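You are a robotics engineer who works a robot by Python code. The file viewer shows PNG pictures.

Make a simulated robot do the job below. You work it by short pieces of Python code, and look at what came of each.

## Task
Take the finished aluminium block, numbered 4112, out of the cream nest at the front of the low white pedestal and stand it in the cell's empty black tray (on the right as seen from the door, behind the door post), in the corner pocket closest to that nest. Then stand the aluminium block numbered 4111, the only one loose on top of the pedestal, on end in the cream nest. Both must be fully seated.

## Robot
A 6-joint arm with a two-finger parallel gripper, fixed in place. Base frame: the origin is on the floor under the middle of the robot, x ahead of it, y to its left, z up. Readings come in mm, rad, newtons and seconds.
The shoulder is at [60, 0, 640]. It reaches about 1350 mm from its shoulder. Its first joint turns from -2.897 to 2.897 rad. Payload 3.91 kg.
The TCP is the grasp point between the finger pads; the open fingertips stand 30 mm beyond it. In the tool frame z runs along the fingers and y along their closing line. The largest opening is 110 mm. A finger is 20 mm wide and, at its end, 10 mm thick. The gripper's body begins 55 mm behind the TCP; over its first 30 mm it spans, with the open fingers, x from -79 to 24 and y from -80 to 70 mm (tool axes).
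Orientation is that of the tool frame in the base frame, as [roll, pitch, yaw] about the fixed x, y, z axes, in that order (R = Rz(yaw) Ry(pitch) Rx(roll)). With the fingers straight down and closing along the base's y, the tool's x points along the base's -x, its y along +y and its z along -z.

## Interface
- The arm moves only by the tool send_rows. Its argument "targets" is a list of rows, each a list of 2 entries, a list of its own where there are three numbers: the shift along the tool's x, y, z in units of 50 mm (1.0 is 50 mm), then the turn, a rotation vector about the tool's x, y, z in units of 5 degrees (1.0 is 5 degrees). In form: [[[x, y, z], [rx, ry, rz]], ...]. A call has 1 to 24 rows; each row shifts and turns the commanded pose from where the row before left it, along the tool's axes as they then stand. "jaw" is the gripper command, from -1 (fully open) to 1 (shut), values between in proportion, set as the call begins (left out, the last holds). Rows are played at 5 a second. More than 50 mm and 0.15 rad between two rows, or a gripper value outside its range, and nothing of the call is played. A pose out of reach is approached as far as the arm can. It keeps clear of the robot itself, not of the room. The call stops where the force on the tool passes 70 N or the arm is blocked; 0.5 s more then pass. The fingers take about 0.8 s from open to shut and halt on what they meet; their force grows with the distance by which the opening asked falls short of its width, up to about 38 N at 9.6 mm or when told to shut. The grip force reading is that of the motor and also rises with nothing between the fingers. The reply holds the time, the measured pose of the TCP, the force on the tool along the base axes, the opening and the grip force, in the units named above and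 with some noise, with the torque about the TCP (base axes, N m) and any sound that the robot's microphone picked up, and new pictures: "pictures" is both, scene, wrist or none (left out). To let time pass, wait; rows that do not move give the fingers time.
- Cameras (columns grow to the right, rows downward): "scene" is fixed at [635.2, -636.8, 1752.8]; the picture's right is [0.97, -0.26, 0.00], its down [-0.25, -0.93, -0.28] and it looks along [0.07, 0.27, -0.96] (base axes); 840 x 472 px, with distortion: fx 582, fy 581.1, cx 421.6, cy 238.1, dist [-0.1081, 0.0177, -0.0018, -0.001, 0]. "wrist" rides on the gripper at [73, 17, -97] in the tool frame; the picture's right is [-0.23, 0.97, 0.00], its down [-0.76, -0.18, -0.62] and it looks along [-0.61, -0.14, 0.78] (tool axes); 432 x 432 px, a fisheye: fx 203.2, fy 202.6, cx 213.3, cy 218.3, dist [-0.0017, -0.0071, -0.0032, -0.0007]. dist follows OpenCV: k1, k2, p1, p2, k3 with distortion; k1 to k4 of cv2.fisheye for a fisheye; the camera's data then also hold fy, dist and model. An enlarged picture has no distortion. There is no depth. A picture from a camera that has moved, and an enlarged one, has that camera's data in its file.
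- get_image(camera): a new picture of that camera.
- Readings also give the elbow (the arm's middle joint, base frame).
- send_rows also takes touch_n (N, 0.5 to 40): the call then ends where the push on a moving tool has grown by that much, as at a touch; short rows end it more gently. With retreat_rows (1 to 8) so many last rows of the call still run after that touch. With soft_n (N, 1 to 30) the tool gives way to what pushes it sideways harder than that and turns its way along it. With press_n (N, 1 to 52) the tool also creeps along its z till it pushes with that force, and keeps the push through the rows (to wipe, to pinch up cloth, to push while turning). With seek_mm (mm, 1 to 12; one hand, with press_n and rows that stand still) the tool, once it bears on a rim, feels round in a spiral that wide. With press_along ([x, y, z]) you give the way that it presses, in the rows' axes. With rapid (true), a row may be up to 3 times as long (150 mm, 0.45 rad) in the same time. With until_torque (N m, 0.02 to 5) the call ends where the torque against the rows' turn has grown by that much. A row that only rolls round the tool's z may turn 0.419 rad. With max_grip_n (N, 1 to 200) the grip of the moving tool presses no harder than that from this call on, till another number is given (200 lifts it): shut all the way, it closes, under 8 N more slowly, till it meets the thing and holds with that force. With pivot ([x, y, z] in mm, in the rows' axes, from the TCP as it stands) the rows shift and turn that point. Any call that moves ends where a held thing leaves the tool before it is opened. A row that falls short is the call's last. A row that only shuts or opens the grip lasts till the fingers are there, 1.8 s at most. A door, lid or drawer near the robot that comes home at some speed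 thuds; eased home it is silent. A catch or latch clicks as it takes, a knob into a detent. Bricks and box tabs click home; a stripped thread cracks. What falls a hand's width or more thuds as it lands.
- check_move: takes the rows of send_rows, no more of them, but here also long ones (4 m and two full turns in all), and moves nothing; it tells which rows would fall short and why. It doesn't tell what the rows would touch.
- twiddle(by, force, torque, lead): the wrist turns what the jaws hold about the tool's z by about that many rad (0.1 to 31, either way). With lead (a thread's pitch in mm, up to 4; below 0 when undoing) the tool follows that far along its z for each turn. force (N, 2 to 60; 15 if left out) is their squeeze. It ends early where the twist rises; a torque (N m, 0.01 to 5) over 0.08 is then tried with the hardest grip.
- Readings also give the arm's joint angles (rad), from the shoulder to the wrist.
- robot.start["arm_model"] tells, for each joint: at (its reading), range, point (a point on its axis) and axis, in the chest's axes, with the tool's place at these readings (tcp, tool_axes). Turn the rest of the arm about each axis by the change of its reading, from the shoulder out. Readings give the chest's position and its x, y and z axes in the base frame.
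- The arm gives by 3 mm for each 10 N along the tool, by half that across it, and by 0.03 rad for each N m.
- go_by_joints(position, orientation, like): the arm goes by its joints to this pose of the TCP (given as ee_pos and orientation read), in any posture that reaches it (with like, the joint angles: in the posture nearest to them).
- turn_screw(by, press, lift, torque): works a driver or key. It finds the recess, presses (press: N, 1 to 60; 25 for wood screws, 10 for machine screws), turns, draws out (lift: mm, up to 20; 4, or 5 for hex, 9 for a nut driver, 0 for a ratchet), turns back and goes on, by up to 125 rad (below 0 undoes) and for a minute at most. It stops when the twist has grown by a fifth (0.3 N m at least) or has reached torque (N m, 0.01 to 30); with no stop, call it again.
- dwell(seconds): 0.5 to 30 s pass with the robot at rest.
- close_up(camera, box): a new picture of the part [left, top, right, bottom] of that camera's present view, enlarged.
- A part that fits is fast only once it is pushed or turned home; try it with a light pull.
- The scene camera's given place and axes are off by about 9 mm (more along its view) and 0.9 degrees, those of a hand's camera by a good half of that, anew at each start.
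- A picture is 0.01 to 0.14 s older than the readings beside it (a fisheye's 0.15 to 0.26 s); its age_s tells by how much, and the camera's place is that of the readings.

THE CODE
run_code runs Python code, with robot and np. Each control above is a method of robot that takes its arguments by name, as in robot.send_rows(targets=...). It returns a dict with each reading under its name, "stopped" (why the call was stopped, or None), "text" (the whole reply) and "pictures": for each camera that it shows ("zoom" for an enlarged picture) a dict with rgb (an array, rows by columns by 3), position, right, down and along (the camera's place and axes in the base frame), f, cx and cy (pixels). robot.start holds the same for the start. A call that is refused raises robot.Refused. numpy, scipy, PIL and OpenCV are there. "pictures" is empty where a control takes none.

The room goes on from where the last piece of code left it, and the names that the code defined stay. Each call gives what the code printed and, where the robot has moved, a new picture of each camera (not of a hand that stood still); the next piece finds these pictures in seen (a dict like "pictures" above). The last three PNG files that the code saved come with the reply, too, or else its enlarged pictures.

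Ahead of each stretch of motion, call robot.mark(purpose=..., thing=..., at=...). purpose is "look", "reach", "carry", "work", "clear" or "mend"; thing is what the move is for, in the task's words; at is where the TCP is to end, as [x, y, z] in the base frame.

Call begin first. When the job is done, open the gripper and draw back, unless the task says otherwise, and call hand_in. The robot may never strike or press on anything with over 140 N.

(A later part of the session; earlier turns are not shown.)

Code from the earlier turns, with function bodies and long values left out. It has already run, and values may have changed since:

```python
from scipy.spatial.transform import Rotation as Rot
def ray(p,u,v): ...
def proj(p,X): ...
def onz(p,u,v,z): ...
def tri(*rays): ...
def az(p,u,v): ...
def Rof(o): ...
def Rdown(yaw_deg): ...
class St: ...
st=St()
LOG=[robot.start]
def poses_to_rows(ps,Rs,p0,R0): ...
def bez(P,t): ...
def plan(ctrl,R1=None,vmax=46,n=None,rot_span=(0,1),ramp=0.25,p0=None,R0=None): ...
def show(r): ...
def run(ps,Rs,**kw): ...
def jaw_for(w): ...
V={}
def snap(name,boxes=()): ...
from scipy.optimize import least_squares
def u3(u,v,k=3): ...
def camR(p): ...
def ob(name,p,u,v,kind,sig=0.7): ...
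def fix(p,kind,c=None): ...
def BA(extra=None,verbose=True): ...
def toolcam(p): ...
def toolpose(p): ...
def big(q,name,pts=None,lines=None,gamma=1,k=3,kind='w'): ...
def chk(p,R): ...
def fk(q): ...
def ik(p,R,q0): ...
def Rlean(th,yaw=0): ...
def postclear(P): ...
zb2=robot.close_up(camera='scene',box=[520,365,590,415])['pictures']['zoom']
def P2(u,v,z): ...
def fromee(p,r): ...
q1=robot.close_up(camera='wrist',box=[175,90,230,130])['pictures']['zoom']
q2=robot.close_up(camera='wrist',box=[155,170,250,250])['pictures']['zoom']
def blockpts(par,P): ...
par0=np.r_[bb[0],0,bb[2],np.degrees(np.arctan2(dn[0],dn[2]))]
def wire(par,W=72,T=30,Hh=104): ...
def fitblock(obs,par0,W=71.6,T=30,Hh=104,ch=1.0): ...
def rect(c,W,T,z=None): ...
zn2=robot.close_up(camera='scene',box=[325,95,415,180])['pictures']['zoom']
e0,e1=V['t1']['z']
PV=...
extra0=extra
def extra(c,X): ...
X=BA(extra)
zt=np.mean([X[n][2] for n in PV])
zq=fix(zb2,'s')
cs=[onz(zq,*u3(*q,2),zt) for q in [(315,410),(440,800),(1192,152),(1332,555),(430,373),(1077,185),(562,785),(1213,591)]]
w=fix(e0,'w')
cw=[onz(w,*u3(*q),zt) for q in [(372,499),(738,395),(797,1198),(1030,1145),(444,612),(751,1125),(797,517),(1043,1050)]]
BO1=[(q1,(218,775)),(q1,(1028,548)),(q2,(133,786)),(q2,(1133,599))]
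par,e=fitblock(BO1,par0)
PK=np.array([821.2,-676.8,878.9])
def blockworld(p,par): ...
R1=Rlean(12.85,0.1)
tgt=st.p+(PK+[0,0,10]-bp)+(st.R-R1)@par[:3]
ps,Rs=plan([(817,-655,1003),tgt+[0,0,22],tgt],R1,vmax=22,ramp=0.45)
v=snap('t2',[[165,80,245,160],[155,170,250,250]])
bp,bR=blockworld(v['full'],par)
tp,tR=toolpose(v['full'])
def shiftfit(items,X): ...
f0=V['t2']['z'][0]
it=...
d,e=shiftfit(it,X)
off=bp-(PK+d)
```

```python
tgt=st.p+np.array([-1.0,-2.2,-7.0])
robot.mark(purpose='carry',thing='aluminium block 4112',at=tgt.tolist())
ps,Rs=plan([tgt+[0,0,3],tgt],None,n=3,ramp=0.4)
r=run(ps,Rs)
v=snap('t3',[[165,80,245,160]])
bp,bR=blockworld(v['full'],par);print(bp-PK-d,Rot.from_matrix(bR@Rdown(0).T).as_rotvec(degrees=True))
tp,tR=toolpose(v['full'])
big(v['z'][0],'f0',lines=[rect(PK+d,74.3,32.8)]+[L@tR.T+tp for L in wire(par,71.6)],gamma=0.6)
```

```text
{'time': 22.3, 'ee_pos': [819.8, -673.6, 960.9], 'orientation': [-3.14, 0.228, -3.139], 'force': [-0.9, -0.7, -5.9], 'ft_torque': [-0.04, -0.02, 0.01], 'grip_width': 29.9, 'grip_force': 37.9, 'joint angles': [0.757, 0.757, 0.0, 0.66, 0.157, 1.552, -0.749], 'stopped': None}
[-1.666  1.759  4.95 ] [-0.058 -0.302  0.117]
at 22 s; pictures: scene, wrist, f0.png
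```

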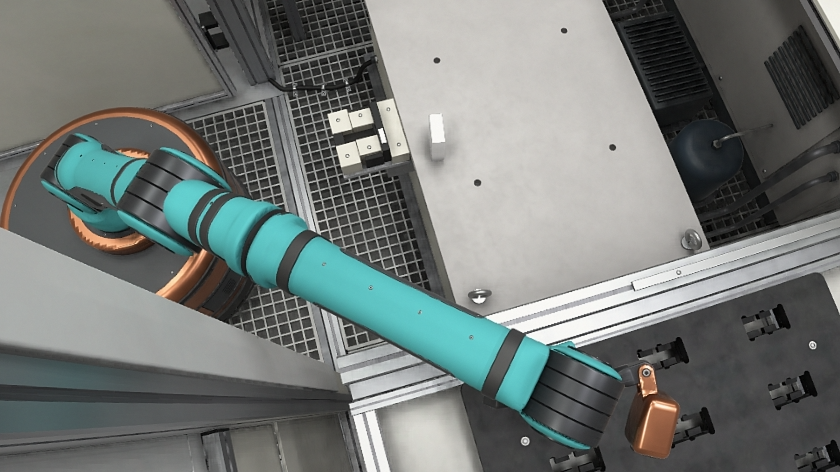

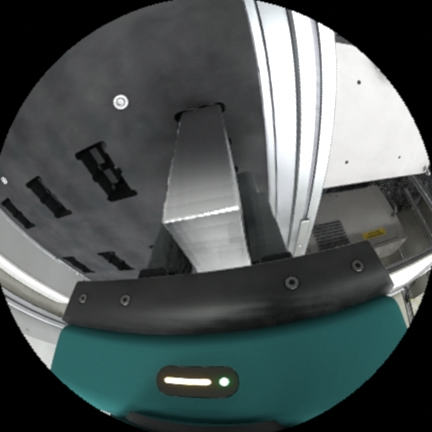

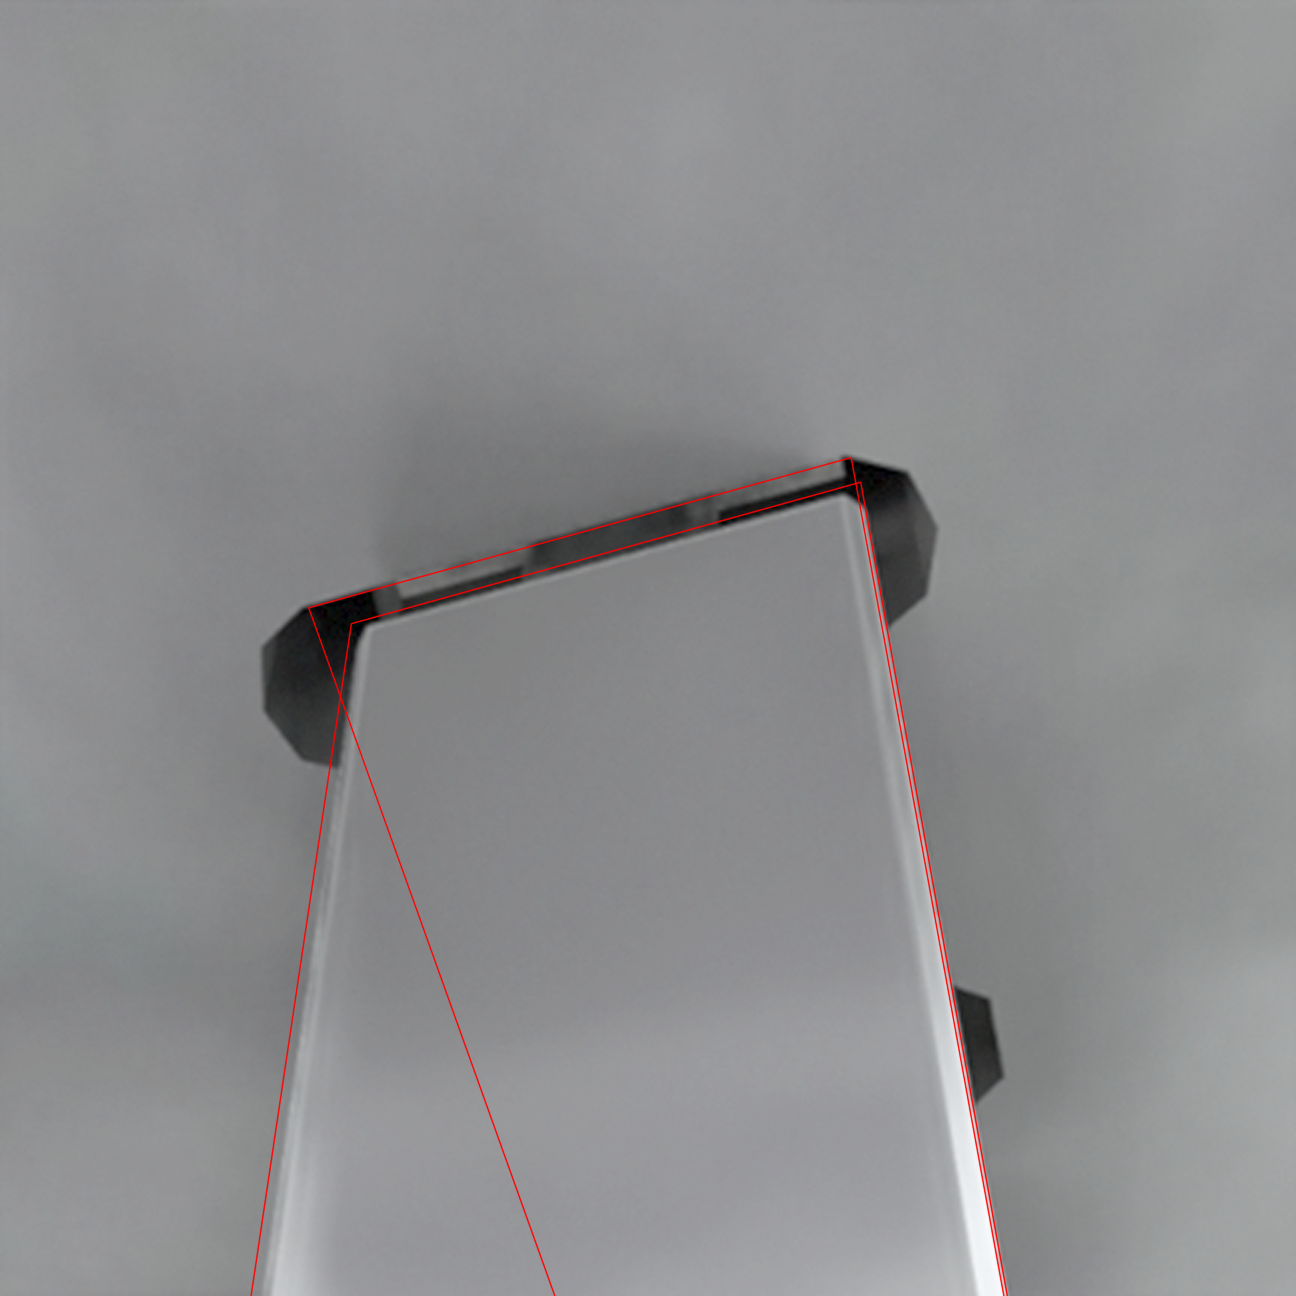

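```python
v=snap('t4',[[165,80,245,160]])
print(toolpose(V['t3']['full'])[0],toolpose(v['full'])[0])
it=[(V['t3']['z'][0],n,uv) for n,uv in dict(p2=(302,759),p3=(264,708),p4=(262,648),p5=(304,608),p18=(846,457),p17=(908,473),p16=(938,529),p15=(928,594),p20=(990,999),p21=(1004,1077)).items()]
d3,e=shiftfit(it,X);print(d3,e,'block minus pocket',bp-PK-d3)
print(np.abs(v['z'][0]['rgb'].astype(float)-V['t3']['z'][0]['rgb']).mean())
for r in LOG: print(r['time'],r['ee_pos'],r['orientation'],r['joint angles'])
print(st.p)
```

```text
[ 819.452 -675.59   960.63 ] [ 819.452 -675.59   960.63 ]
[-0.243 -0.786 -0.373] 0.3466242278689604 block minus pocket [-1.37   1.912  4.282]
7.406968021262003
0.0 [400.3, -379.6, 1157.9] [-3.142, -0.001, -3.141] [0.841, -0.122, 0.0, 1.538, 0.002, 1.724, -0.841]
5.0 [645.0, 30.4, 679.1] [-3.142, -0.001, -3.141] [-0.052, 0.168, 0.0, 2.131, 0.002, 0.84, 0.052]
7.2 [652.1, 13.7, 519.6] [-3.142, -0.003, -3.141] [-0.023, 0.387, 0.0, 2.21, 0.002, 0.543, 0.023]
8.5 [652.2, 14.0, 519.4] [3.141, -0.003, -3.141] [-0.024, 0.387, 0.0, 2.21, 0.0, 0.545, 0.026]
10.4 [653.5, 13.6, 512.2] [-3.14, 0.222, -3.141] [-0.026, 0.36, 0.0, 2.302, -0.028, 0.255, 0.052]
11.4 [653.6, 13.7, 512.1] [-3.14, 0.225, -3.141] [-0.026, 0.36, 0.0, 2.304, -0.03, 0.25, 0.054]
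13.2 [653.7, 13.5, 588.7] [-3.14, 0.223, -3.141] [-0.026, 0.237, 0.0, 2.272, -0.021, 0.405, 0.044]
18.4 [808.3, -601.6, 1012.1] [-3.14, 0.228, -3.139] [0.71, 0.621, 0.0, 0.806, 0.148, 1.534, -0.705]
20.4 [823.5, -673.5, 966.1] [-3.138, 0.228, -3.139] [0.756, 0.766, 0.0, 0.634, 0.155, 1.567, -0.744]
22.3 [819.8, -673.6, 960.9] [-3.14, 0.228, -3.139] [0.757, 0.757, 0.0, 0.66, 0.157, 1.552, -0.749]
[ 821.491 -675.569  958.739]
at 22 s; pictures: 107_zoom.png
```

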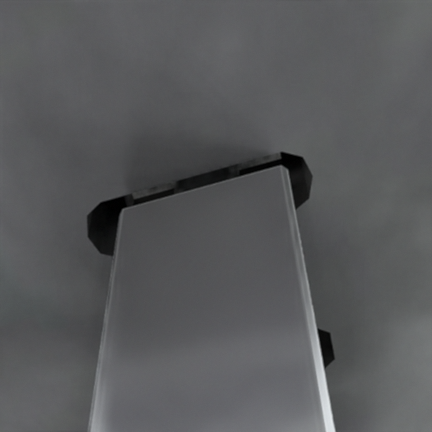

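```python
qa,_=ik(np.array([822.491,-673.369,965.739]),R1,LOG[-2]['joint angles']);qb,_=ik(st.p,R1,LOG[-1]['joint angles'])
np.set_printoptions(precision=4)
print(qa,qb,qb-qa);print(np.array(LOG[-1]['joint angles'])-LOG[-2]['joint angles'])
print(fk(LOG[-1]['joint angles'])[0][-1]-fk(LOG[-2]['joint angles'])[0][-1])
print(LOG[-1]['text']);print(LOG[-2]['text'])
np.set_printoptions(precision=3)
```

```text
[ 0.7546  0.7873  0.      0.6088  0.1534  1.581  -0.7424] [ 0.757   0.7836  0.      0.6289  0.1537  1.5652 -0.7471] [ 0.0023 -0.0037  0.      0.0201  0.0004 -0.0158 -0.0048]
[ 0.001 -0.009  0.     0.026  0.002 -0.015 -0.005]
[-1.6084  0.6791 -5.0715]
time: 22.3
ee_pos: [819.8, -673.6, 960.9]
orientation: [-3.14, 0.228, -3.139]
force: [-0.9, -0.7, -5.9]
ft_torque: [-0.04, -0.02, 0.01]
grip_width: 29.9
grip_force: 37.9
joint angles: [0.757, 0.757, 0.0, 0.66, 0.157, 1.552, -0.749]
elbow: [380.6, -304.4, 1040.9]
joints allow a turn about the tool's z of: [3.665, -2.269]
chest position: [63.0, -2.3, 639.3]
chest axes: [[1.0, 0.0, -0.0053], [0.0, 1.0, 0.004], [0.0053, -0.004, 1.0]]
time: 20.4
ee_pos: [823.5, -673.5, 966.1]
orientation: [-3.138, 0.228, -3.139]
force: [0.5, -1.2, -5.6]
ft_torque: [0.0, 0.0, 0.01]
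grip_width: 29.9
grip_force: 37.9
joint angles: [0.756, 0.766, 0.0, 0.634, 0.155, 1.567, -0.744]
elbow: [383.3, -303.7, 1035.0]
joints allow a turn about the tool's z of: [3.665, -2.269]
chest position: [63.0, -2.3, 639.3]
chest axes: [[1.0, 0.0, -0.0053], [0.0, 1.0, 0.004], [0.0053, -0.004, 1.0]]
at 22 s; pictures: none, as the robot has not moved
```

```python
p0=st.p.copy()
c=np.array([1.2,-1.7,0])
ps=[p0+c*0.6+[0,0,-0.5],p0+c+[0,0,-1.5]]+[p0+c+[0,0,-zz] for zz in (3,5,8,12,16,20,23,25,27,29,31)]
robot.mark(purpose='carry',thing='aluminium block 4112',at=[822,-676,935.5])
r=run(ps,[st.R]*len(ps),touch_n=9)
v=snap('t5',[[165,80,245,160]])
bp,bR=blockworld(v['full'],par);print(bp-PK-d3,Rot.from_matrix(bR@Rdown(0).T).as_rotvec(degrees=True))
tp,tR=toolpose(v['full'])
big(v['z'][0],'f0',lines=[rect(PK+d3,74.3,32.8)]+[L@tR.T+tp for L in wire(par,71.6)],gamma=0.6)
```

```text
STOPPED time: 25.4
ee_pos: [823.1, -675.9, 936.8]
orientation: [-3.141, 0.225, 3.141]
force: [-2.2, 0.5, -3.3]
ft_torque: [-0.02, -0.04, 0.0]
grip_width: 29.9
grip_force: 38.4
joint angles: [0.757, 0.75, 0.0, 0.721, 0.154, 1.501, -0.756]
elbow: [380.3, -299.6, 1039.9]
joints allow a turn about the tool's z of: [3.665, -2.269]
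chest position: [62.7, -2.1, 639.4]
chest axes: [[1.0, -0.0001, -0.0049], [0.0001, 1.0, 0.0038], [0.0049, -0.0038, 1.0]]
stopped in row 13: the force on the tool changed by as much as was asked; the commanded pose now lies on the row's line, as far along as the tool got
[  0.246   1.367 -20.712] [ 0.023 -0.135  0.015]
at 25 s; pictures: scene, wrist, f0.png
```

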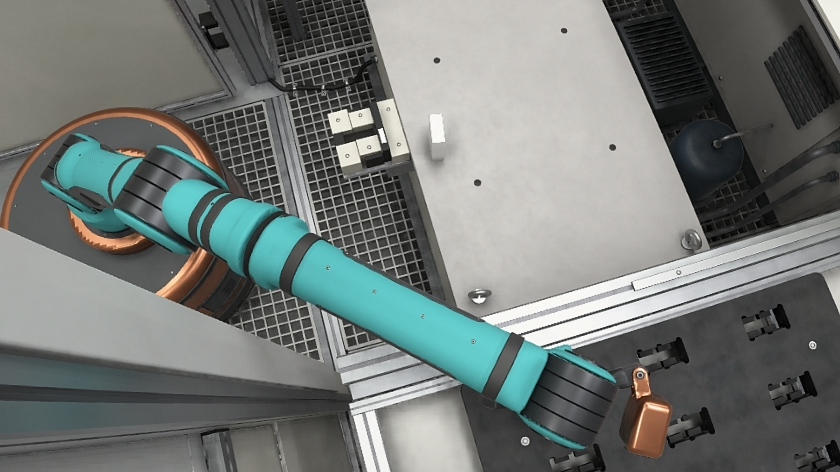

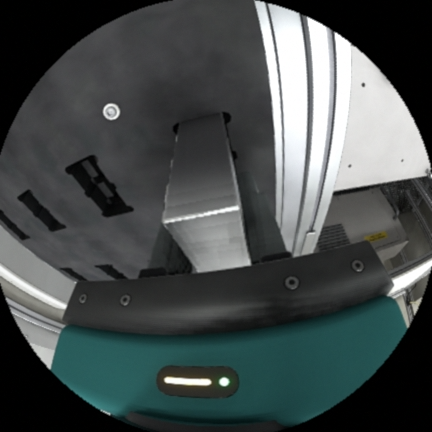

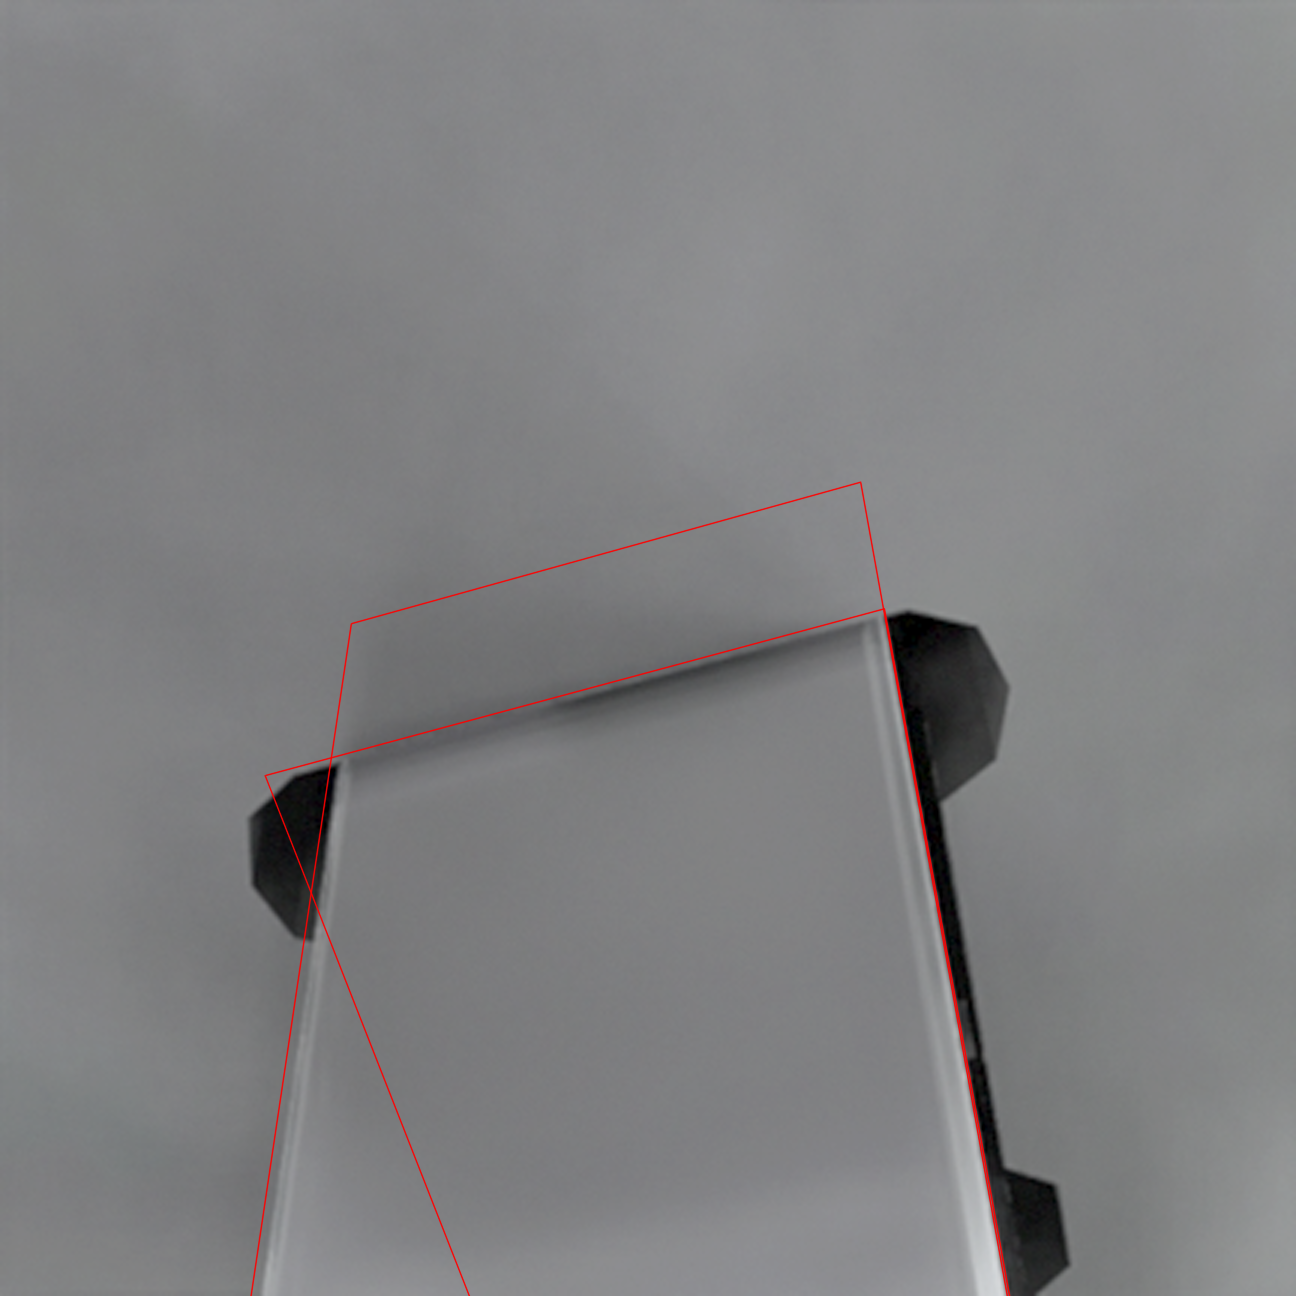

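```python
def plan_curve(C,R1=None,vmax=46,rot_span=(0,1),ramp=0.25,R0=None):
    R0=st.R if R0 is None else R0; R1=R0 if R1 is None else R1
    C=np.array(C);L=np.r_[0,np.cumsum(np.linalg.norm(np.diff(C,axis=0),axis=1))]
    rv=Rot.from_matrix(R0.T@R1).as_rotvec()
    for N in range(2,80):
        u=(np.arange(N)+.5)/N; w=np.sin(np.minimum(1,np.minimum(u,1-u)/ramp)*np.pi/2); s=np.cumsum(w)/w.sum()
        ps=[np.array([np.interp(x*L[-1],L,C[:,k]) for k in range(3)]) for x in s]
        f=np.clip((s-rot_span[0])/(rot_span[1]-rot_span[0]),0,1); f=0.5*f+0.5*(3*f*f-2*f**3)
        Rs=[R0@Rot.from_rotvec(rv*x).as_matrix() for x in f]
        if w.max()/w.sum()*L[-1]<=vmax and np.diff(np.r_[0,f]).max()*np.linalg.norm(rv)<0.145: break
    return ps,Rs
def bz(P,n=200): return [bez(P,t) for t in np.linspace(0,1,n)]
B2=np.mean([X[n] for n in 'efgh'],0);yaw2=np.degrees(np.arctan2(*((X['f']-X['e']+X['g']-X['h'])[[1,0]])));print(B2,yaw2)
st.p=np.array([822.7,-677.3,935.0])
a=st.p+[-3,0,58]; hov=np.array([B2[0],B2[1],650.])
C=bz([st.p,a],30)+bz([a,a+[-1,0,30],(812,-640,1045),(815,-300,1000),hov+[0,0,170],hov])
psA,RsA=plan_curve(C,Rdown(yaw2),vmax=46,rot_span=(0.2,0.95),ramp=0.25)
q=st.last['joint angles']
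for p,R in zip(psA,RsA):
    q,e=ik(p,R,q);print(p.round(0),q.round(2),round(e,1),round(postclear(fk(q)[0])))
print(len(psA),robot.check_move(targets=poses_to_rows(psA,RsA,st.p,st.R)[:24])['text'])
```

```text
[825.93  -71.198 552.879] 80.14956177185358
[ 822. -677.  941.] [ 0.76  0.78  0.    0.68  0.15  1.53 -0.75] 0.0 101
[ 821. -677.  959.] [ 0.76  0.79  0.    0.62  0.15  1.57 -0.75] 0.0 101
[ 820. -677.  987.] [ 0.76  0.82  0.    0.51  0.15  1.65 -0.74] 0.0 100
[ 818. -659. 1013.] [ 0.75  0.79  0.    0.51  0.15  1.67 -0.72] 0.0 108
[ 817. -617. 1016.] [ 0.72  0.69  0.    0.69  0.15  1.59 -0.7 ] 0.0 127
[ 816. -573. 1012.] [ 0.68  0.61  0.    0.84  0.14  1.52 -0.68] 0.0 150
[ 816. -530. 1005.] [ 0.64  0.54  0.    0.96  0.13  1.47 -0.72] 0.0 173
[ 816. -487.  994.] [ 0.6   0.49  0.    1.07  0.13  1.43 -0.76] 0.0 197
[ 817. -444.  982.] [ 0.56  0.45  0.    1.15  0.12  1.39 -0.82] 0.0 222
[ 817. -402.  967.] [ 0.52  0.41  0.    1.23  0.11  1.36 -0.89] 0.0 247
[ 818. -361.  951.] [ 0.47  0.39  0.    1.3   0.1   1.33 -0.96] 0.0 273
[ 819. -321.  932.] [ 0.42  0.36  0.    1.37  0.09  1.31 -1.03] 0.0 299
[ 819. -282.  911.] [ 0.38  0.35  0.    1.43  0.08  1.28 -1.11] 0.0 325
[ 820. -244.  888.] [ 0.33  0.34  0.    1.48  0.07  1.25 -1.18] 0.0 350
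[ 821. -208.  863.] [ 0.28  0.34  0.    1.53  0.06  1.22 -1.25] 0.0 375
[ 822. -174.  835.] [ 0.23  0.34  0.    1.58  0.04  1.18 -1.32] 0.0 397
[ 823. -142.  804.] [ 0.19  0.35  0.    1.62  0.03  1.14 -1.38] 0.0 418
[ 824. -114.  770.] [ 0.15  0.37  0.    1.66  0.02  1.1  -1.43] 0.0 436
[825. -93. 734.] [ 0.12  0.39  0.    1.69  0.01  1.05 -1.46] 0.0 449
[826. -79. 701.] [ 0.1   0.42  0.    1.72  0.    1.   -1.49] 0.0 458
[826. -73. 674.] [ 0.1   0.44  0.    1.74  0.    0.96 -1.49] 0.0 461
[826. -71. 656.] [ 0.09  0.46  0.    1.76  0.    0.93 -1.49] 0.0 462
[826. -71. 650.] [ 0.09  0.46  0.    1.76  0.    0.92 -1.49] 0.0 462
23 every row is in reach
at 25 s; pictures: scene, wrist
```

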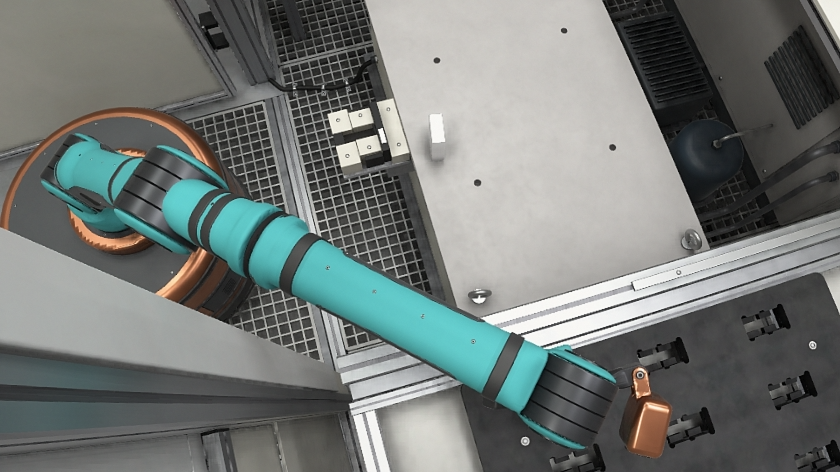

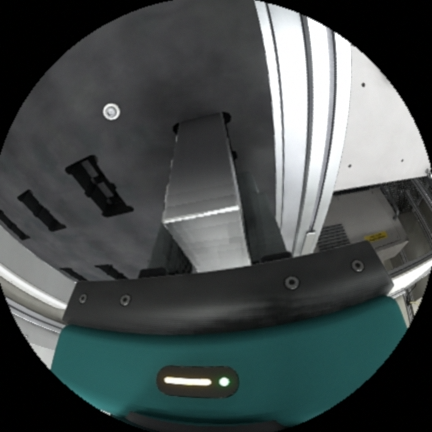

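```python
robot.mark(purpose='clear',thing='aluminium block 4112',at=[823,-676,937])
r=run([st.p]*3,[st.R]*3,jaw=jaw_for(64))
v=snap('t6',[[140,90,280,230]])
top=PK+d3+[0,0,83]
big(v['z'][0],'f0',lines=[rect(PK+d3,74.3,32.8),rect(top,71.6,30)],gamma=0.7)
```

```text
{'time': 26.4, 'ee_pos': [823.6, -676.0, 936.5], 'orientation': [-3.141, 0.223, 3.141], 'force': [0.9, 0.1, 0.0], 'ft_torque': [0.0, 0.0, -0.03], 'grip_width': 64.1, 'grip_force': 0.0, 'joint angles': [0.757, 0.752, 0.0, 0.717, 0.154, 1.504, -0.756], 'stopped': None}
at 26 s; pictures: scene, wrist, f0.png
```

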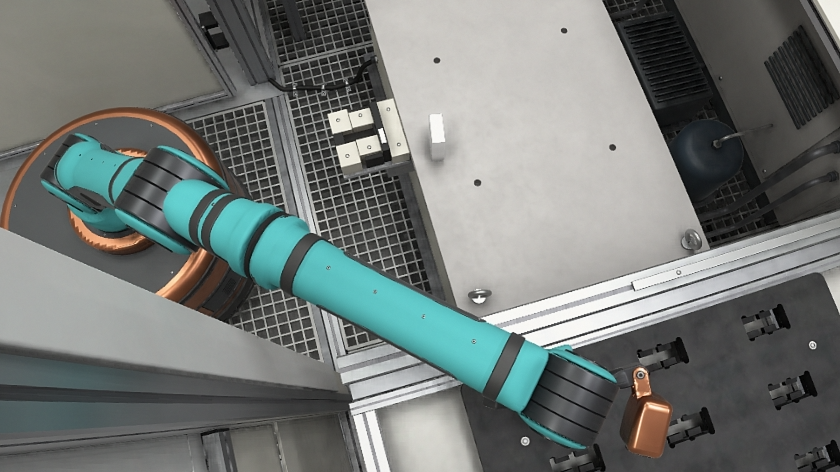

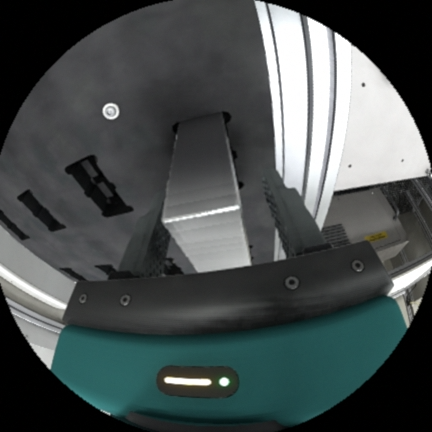

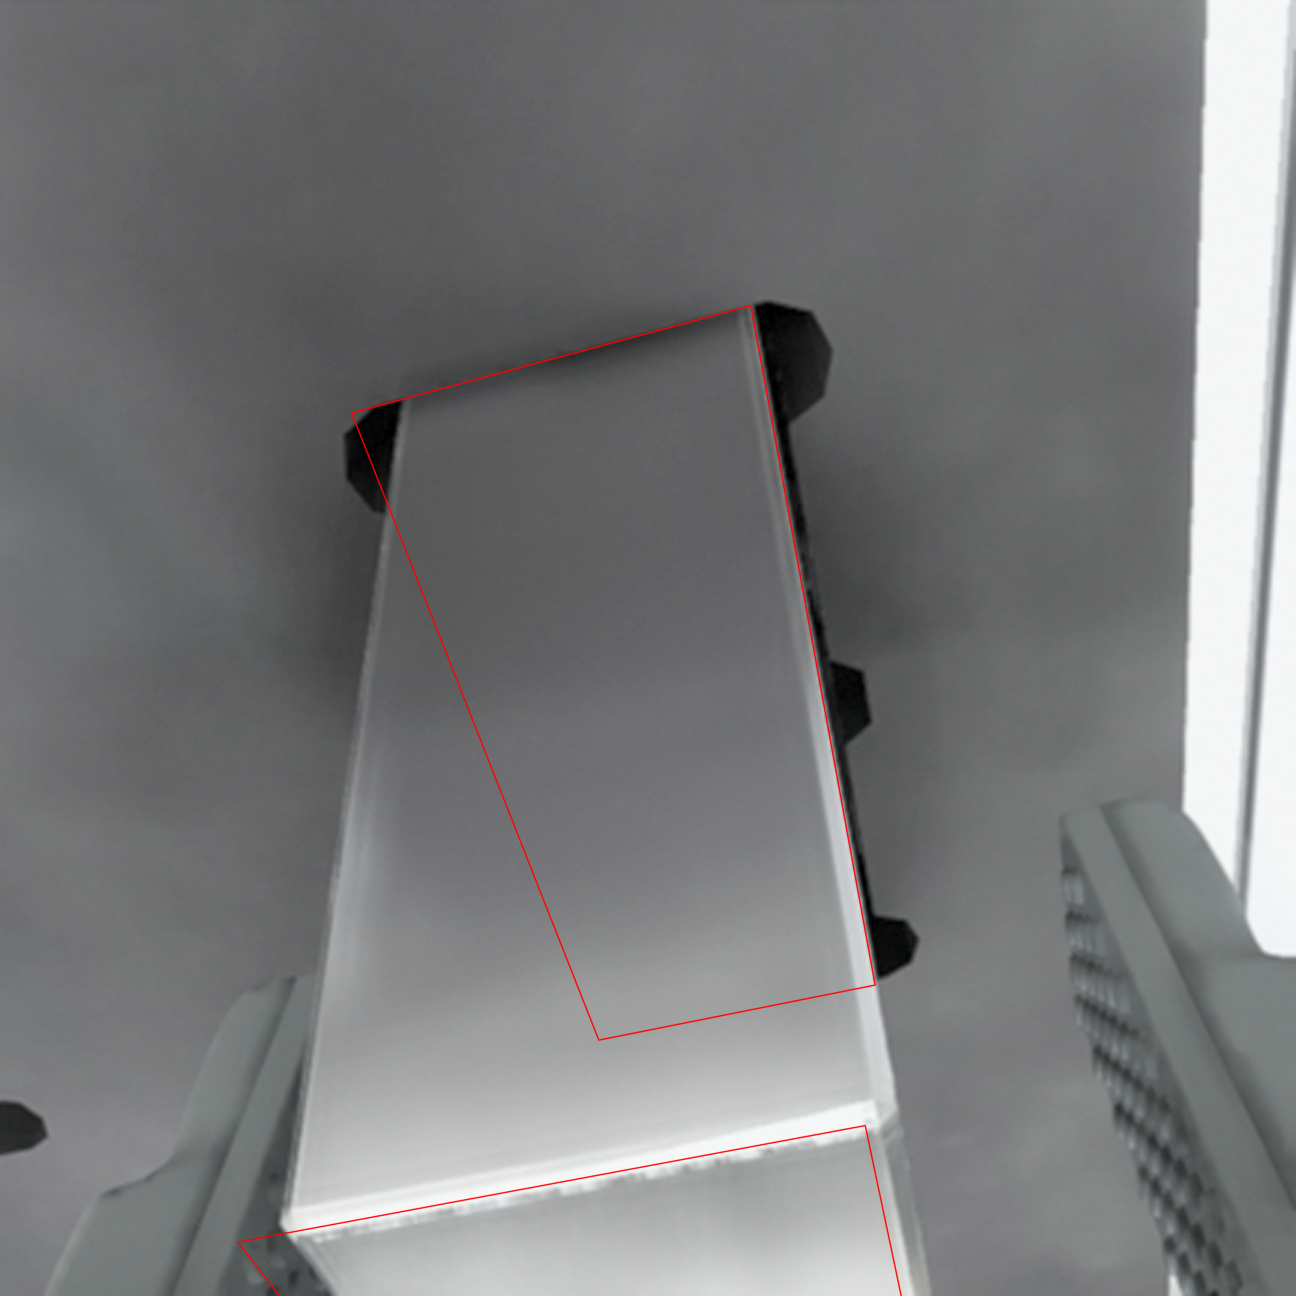

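```python
a=st.p+[-3,0,64]; hov=np.array([B2[0],B2[1],640.])
C=bz([st.p,a],30)+bz([a,a+[-1,0,26],(812,-645,1040),(815,-300,1000),hov+[0,0,170],hov])
psA,RsA=plan_curve(C,Rdown(yaw2),vmax=46,rot_span=(0.2,0.95),ramp=0.25)
print(len(psA),np.array(psA[:6]).round(0))
t=robot.check_move(targets=poses_to_rows(psA,RsA,st.p,st.R)[:24])['text'];print(t)
if t.startswith('every') and len(psA)<=24:
    robot.mark(purpose='reach',thing='aluminium block 4111',at=hov.tolist())
    r=run(psA,RsA)
    v=snap('h2',[[165,110,265,230]])
    print(toolpose(v['full'])[0], Rot.from_matrix(toolpose(v['full'])[1]).as_euler('xyz',degrees=True))
    big(v['z'][0],'f0',pts=[X[n] for n in ['e','f','g','h','eb']])
    zt1=robot.close_up(camera='scene',box=[505,345,625,425])['pictures']['zoom'];big(zt1,'f1',k=2,kind='s',lines=[rect(PK,74.3,32.8),rect(PK+[0,0,83],71.6,30)])
```

```text
23 [[ 822. -677.  941.]
 [ 822. -677.  959.]
 [ 820. -677.  987.]
 [ 818. -661. 1015.]
 [ 817. -619. 1017.]
 [ 816. -575. 1012.]]
every row is in reach
{'time': 32.1, 'ee_pos': [826.9, -69.7, 643.8], 'orientation': [-3.141, 0.003, -1.741], 'force': [0.4, 0.2, 0.0], 'ft_torque': [0.0, 0.0, 0.02], 'grip_width': 64.1, 'grip_force': 0.2, 'joint angles': [0.093, 0.459, 0.0, 1.768, 0.002, 0.909, -1.492], 'stopped': None}
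[826.361 -72.532 643.01 ] [-179.893   -0.016  -99.736]
at 32 s; pictures: scene, wrist, f0.png, f1.png
```

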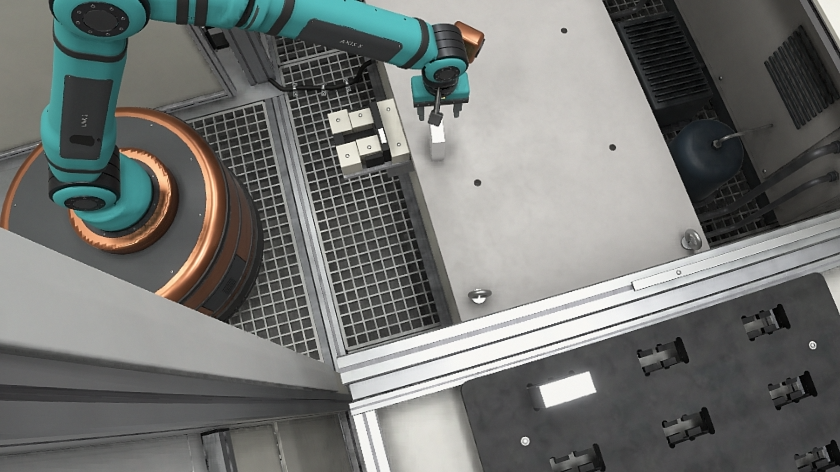

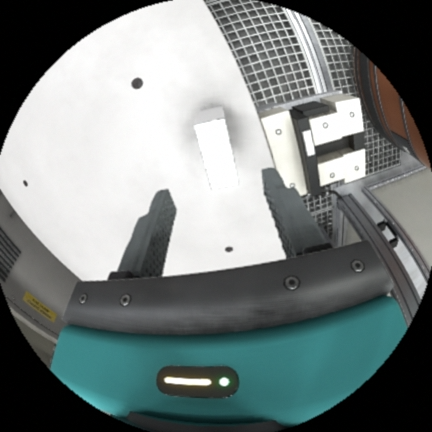

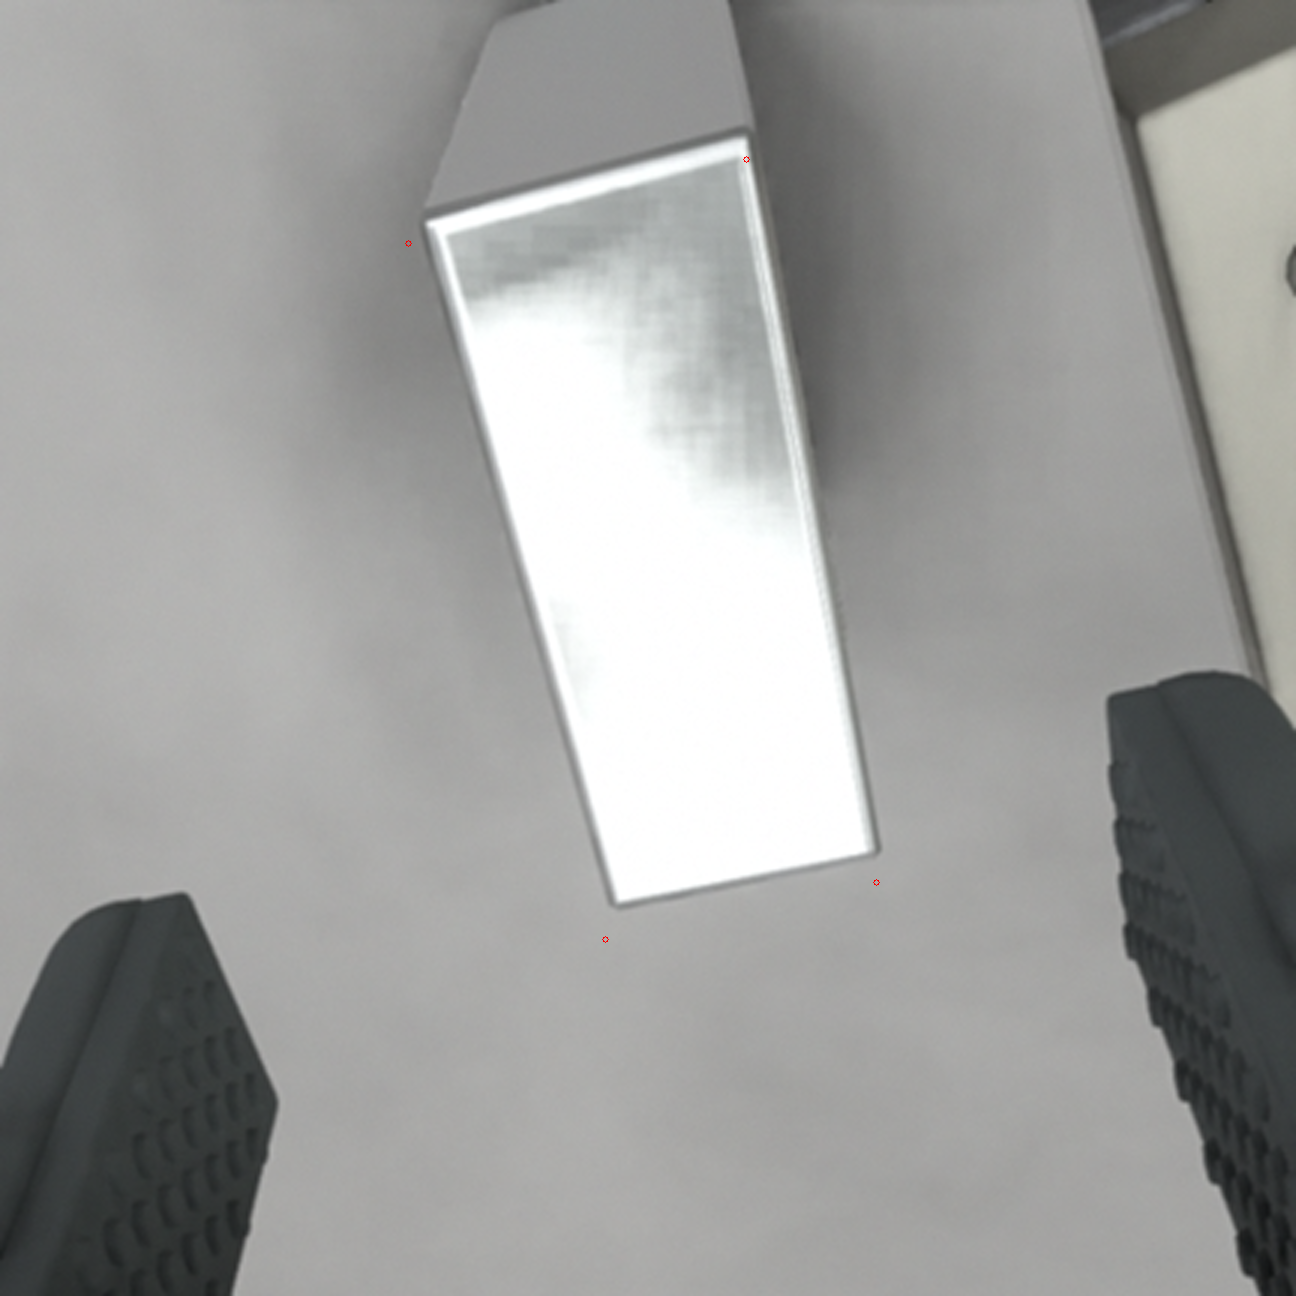

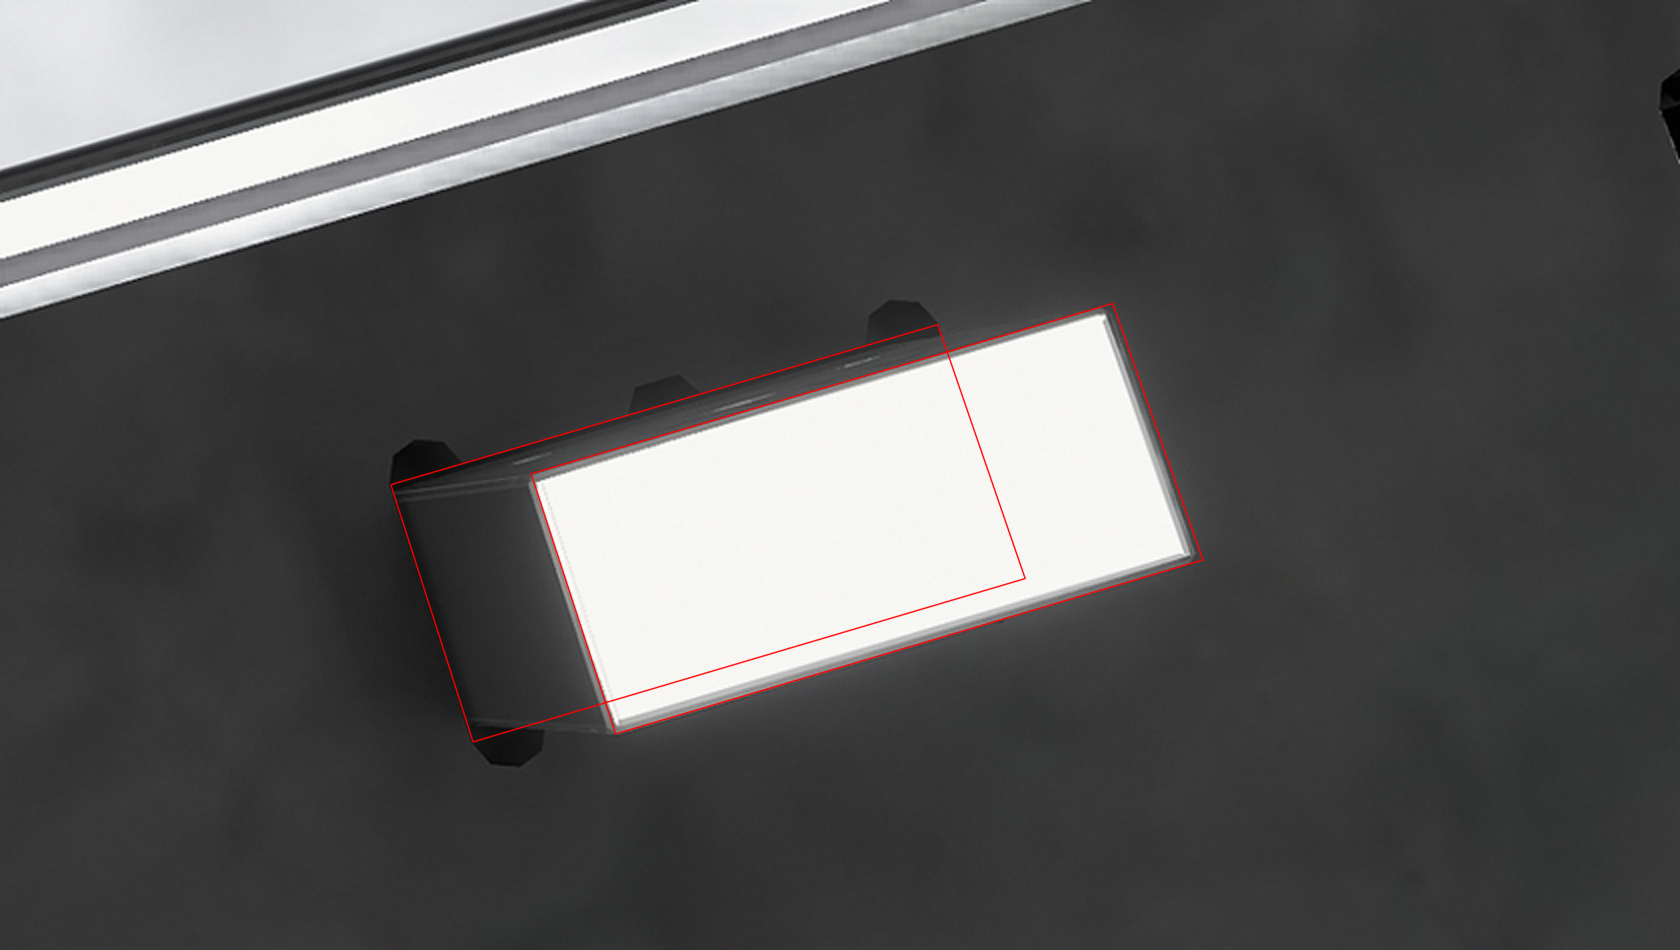

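```python
h2z=V['h2']['z'][0]
d4,e=shiftfit([(h2z,n,uv) for n,uv in dict(h=(422,214),e=(752,125),f=(882,855),g=(613,909)).items()],X);print(d4,e)
w=fix(h2z,'w');cs=np.array([onz(w,*u3(*q),553.0) for q in [(422,214),(752,125),(882,855),(613,909)]]);print(cs,cs.mean(0))
print(np.degrees(np.arctan2(*((cs[2]-cs[1]+cs[3]-cs[0])[[1,0]]))),np.linalg.norm(cs[2]-cs[1]),np.linalg.norm(cs[0]-cs[1]))
hn=robot.close_up(camera='wrist',box=[270,95,375,200])['pictures']['zoom']
big(hn,'f0',pts=[X[n] for n in ['s1','s2','s3','s4','s5','s6','k3','k4','m1','c3i']],gamma=0.6)
```

```text
[-1.396 -1.25  -3.256] 0.6494526551072585
[[ 832.161 -110.445  553.   ]
 [ 804.043 -105.803  553.   ]
 [ 815.794  -36.759  553.   ]
 [ 844.279  -41.708  553.   ]] [824.07  -73.679 553.   ]
80.17174268224612 70.03769244009247 28.498579001103465
at 32 s; pictures: f0.png
```

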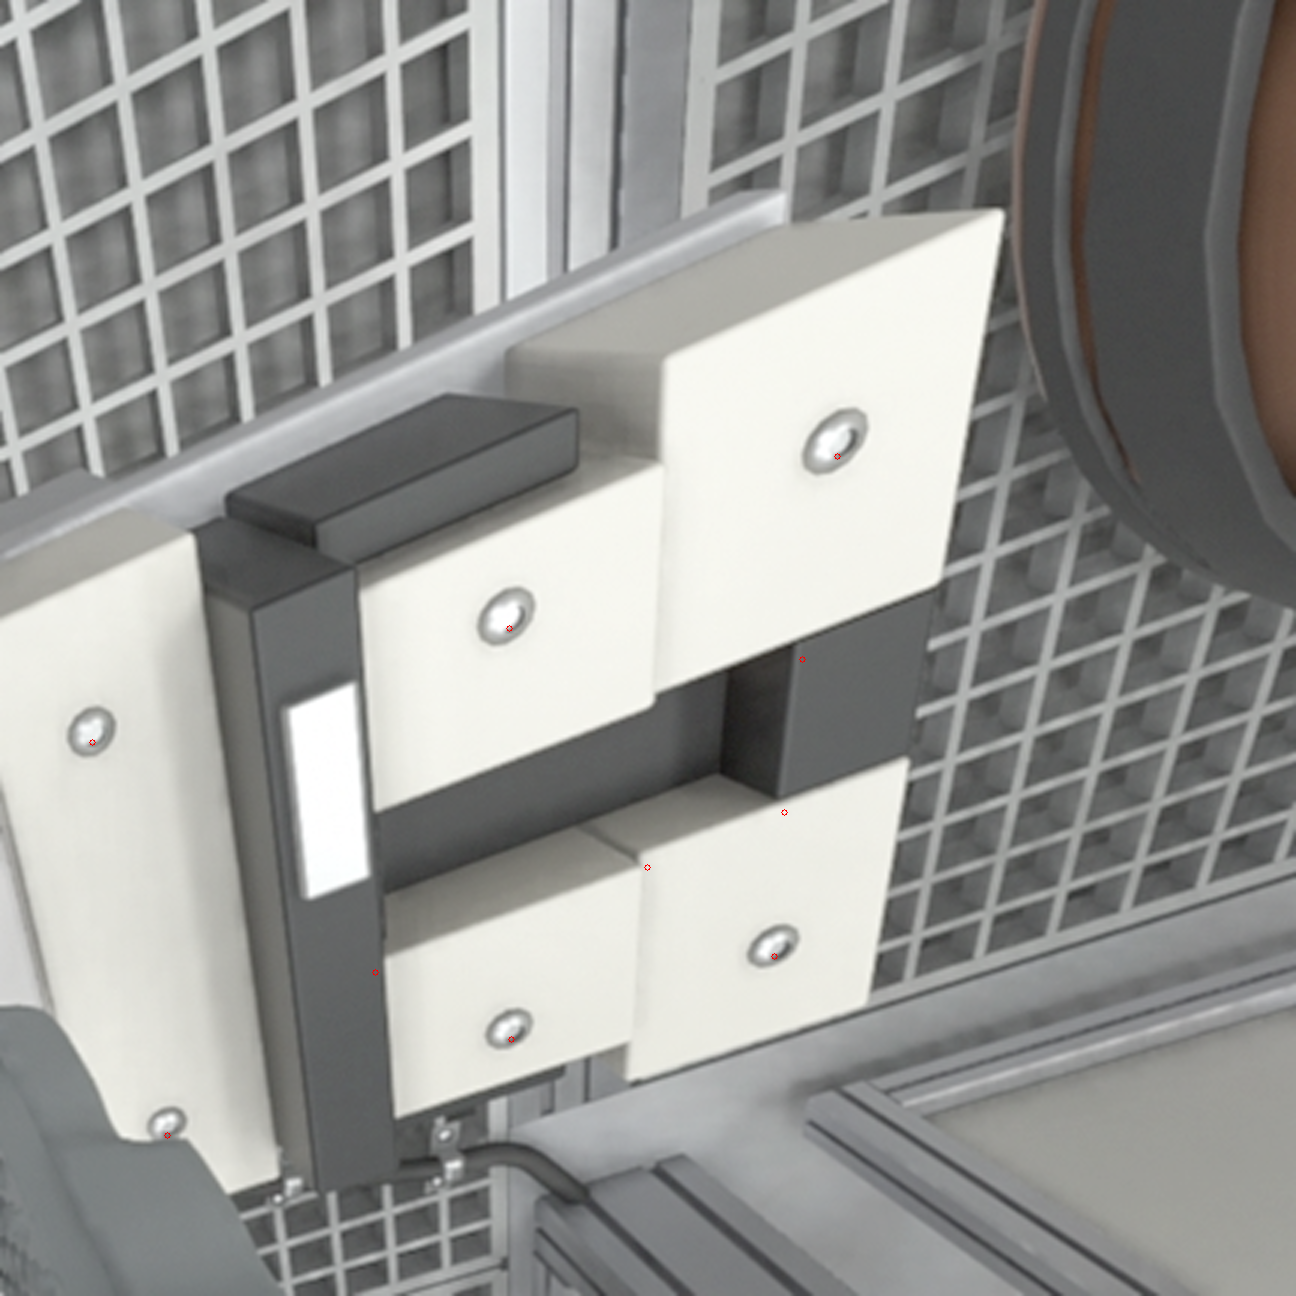

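```python
tgt=st.p+np.array([-1.9,-0.4,-111.5])
robot.mark(purpose='reach',thing='aluminium block 4111',at=tgt.tolist())
ps,Rs=plan([tgt+[0,0,70],tgt],None,vmax=30,ramp=0.45)
r=run(ps,Rs,jaw=jaw_for(54))
v=snap('g5',[[130,90,300,260],[155,150,255,230]])
print(toolpose(v['full'])[0], Rot.from_matrix(toolpose(v['full'])[1]).as_euler('xyz',degrees=True))
tp,tR=toolpose(v['full'])
bb=tR.T@(B2+d4-[0,0,104]-tp);parg=np.r_[bb,0.];print(parg)
big(toolcam(v['z'][0]),'f0',lines=wire(parg,71.6));big(toolcam(v['z'][1]),'f1',lines=wire(parg,71.6))
```

```text
{'time': 33.9, 'ee_pos': [824.4, -70.5, 530.6], 'orientation': [3.14, 0.003, -1.741], 'force': [0.6, 0.4, -0.3], 'ft_torque': [-0.01, 0.04, -0.03], 'grip_width': 53.9, 'grip_force': 0.0, 'joint angles': [0.094, 0.574, 0.0, 1.826, 0.002, 0.735, -1.494], 'stopped': None}
[823.891 -73.106 528.649] [179.982   0.043 -99.753]
[-0.697 -0.548 83.027  0.   ]
at 34 s; pictures: scene, wrist, f0.png, f1.png
```

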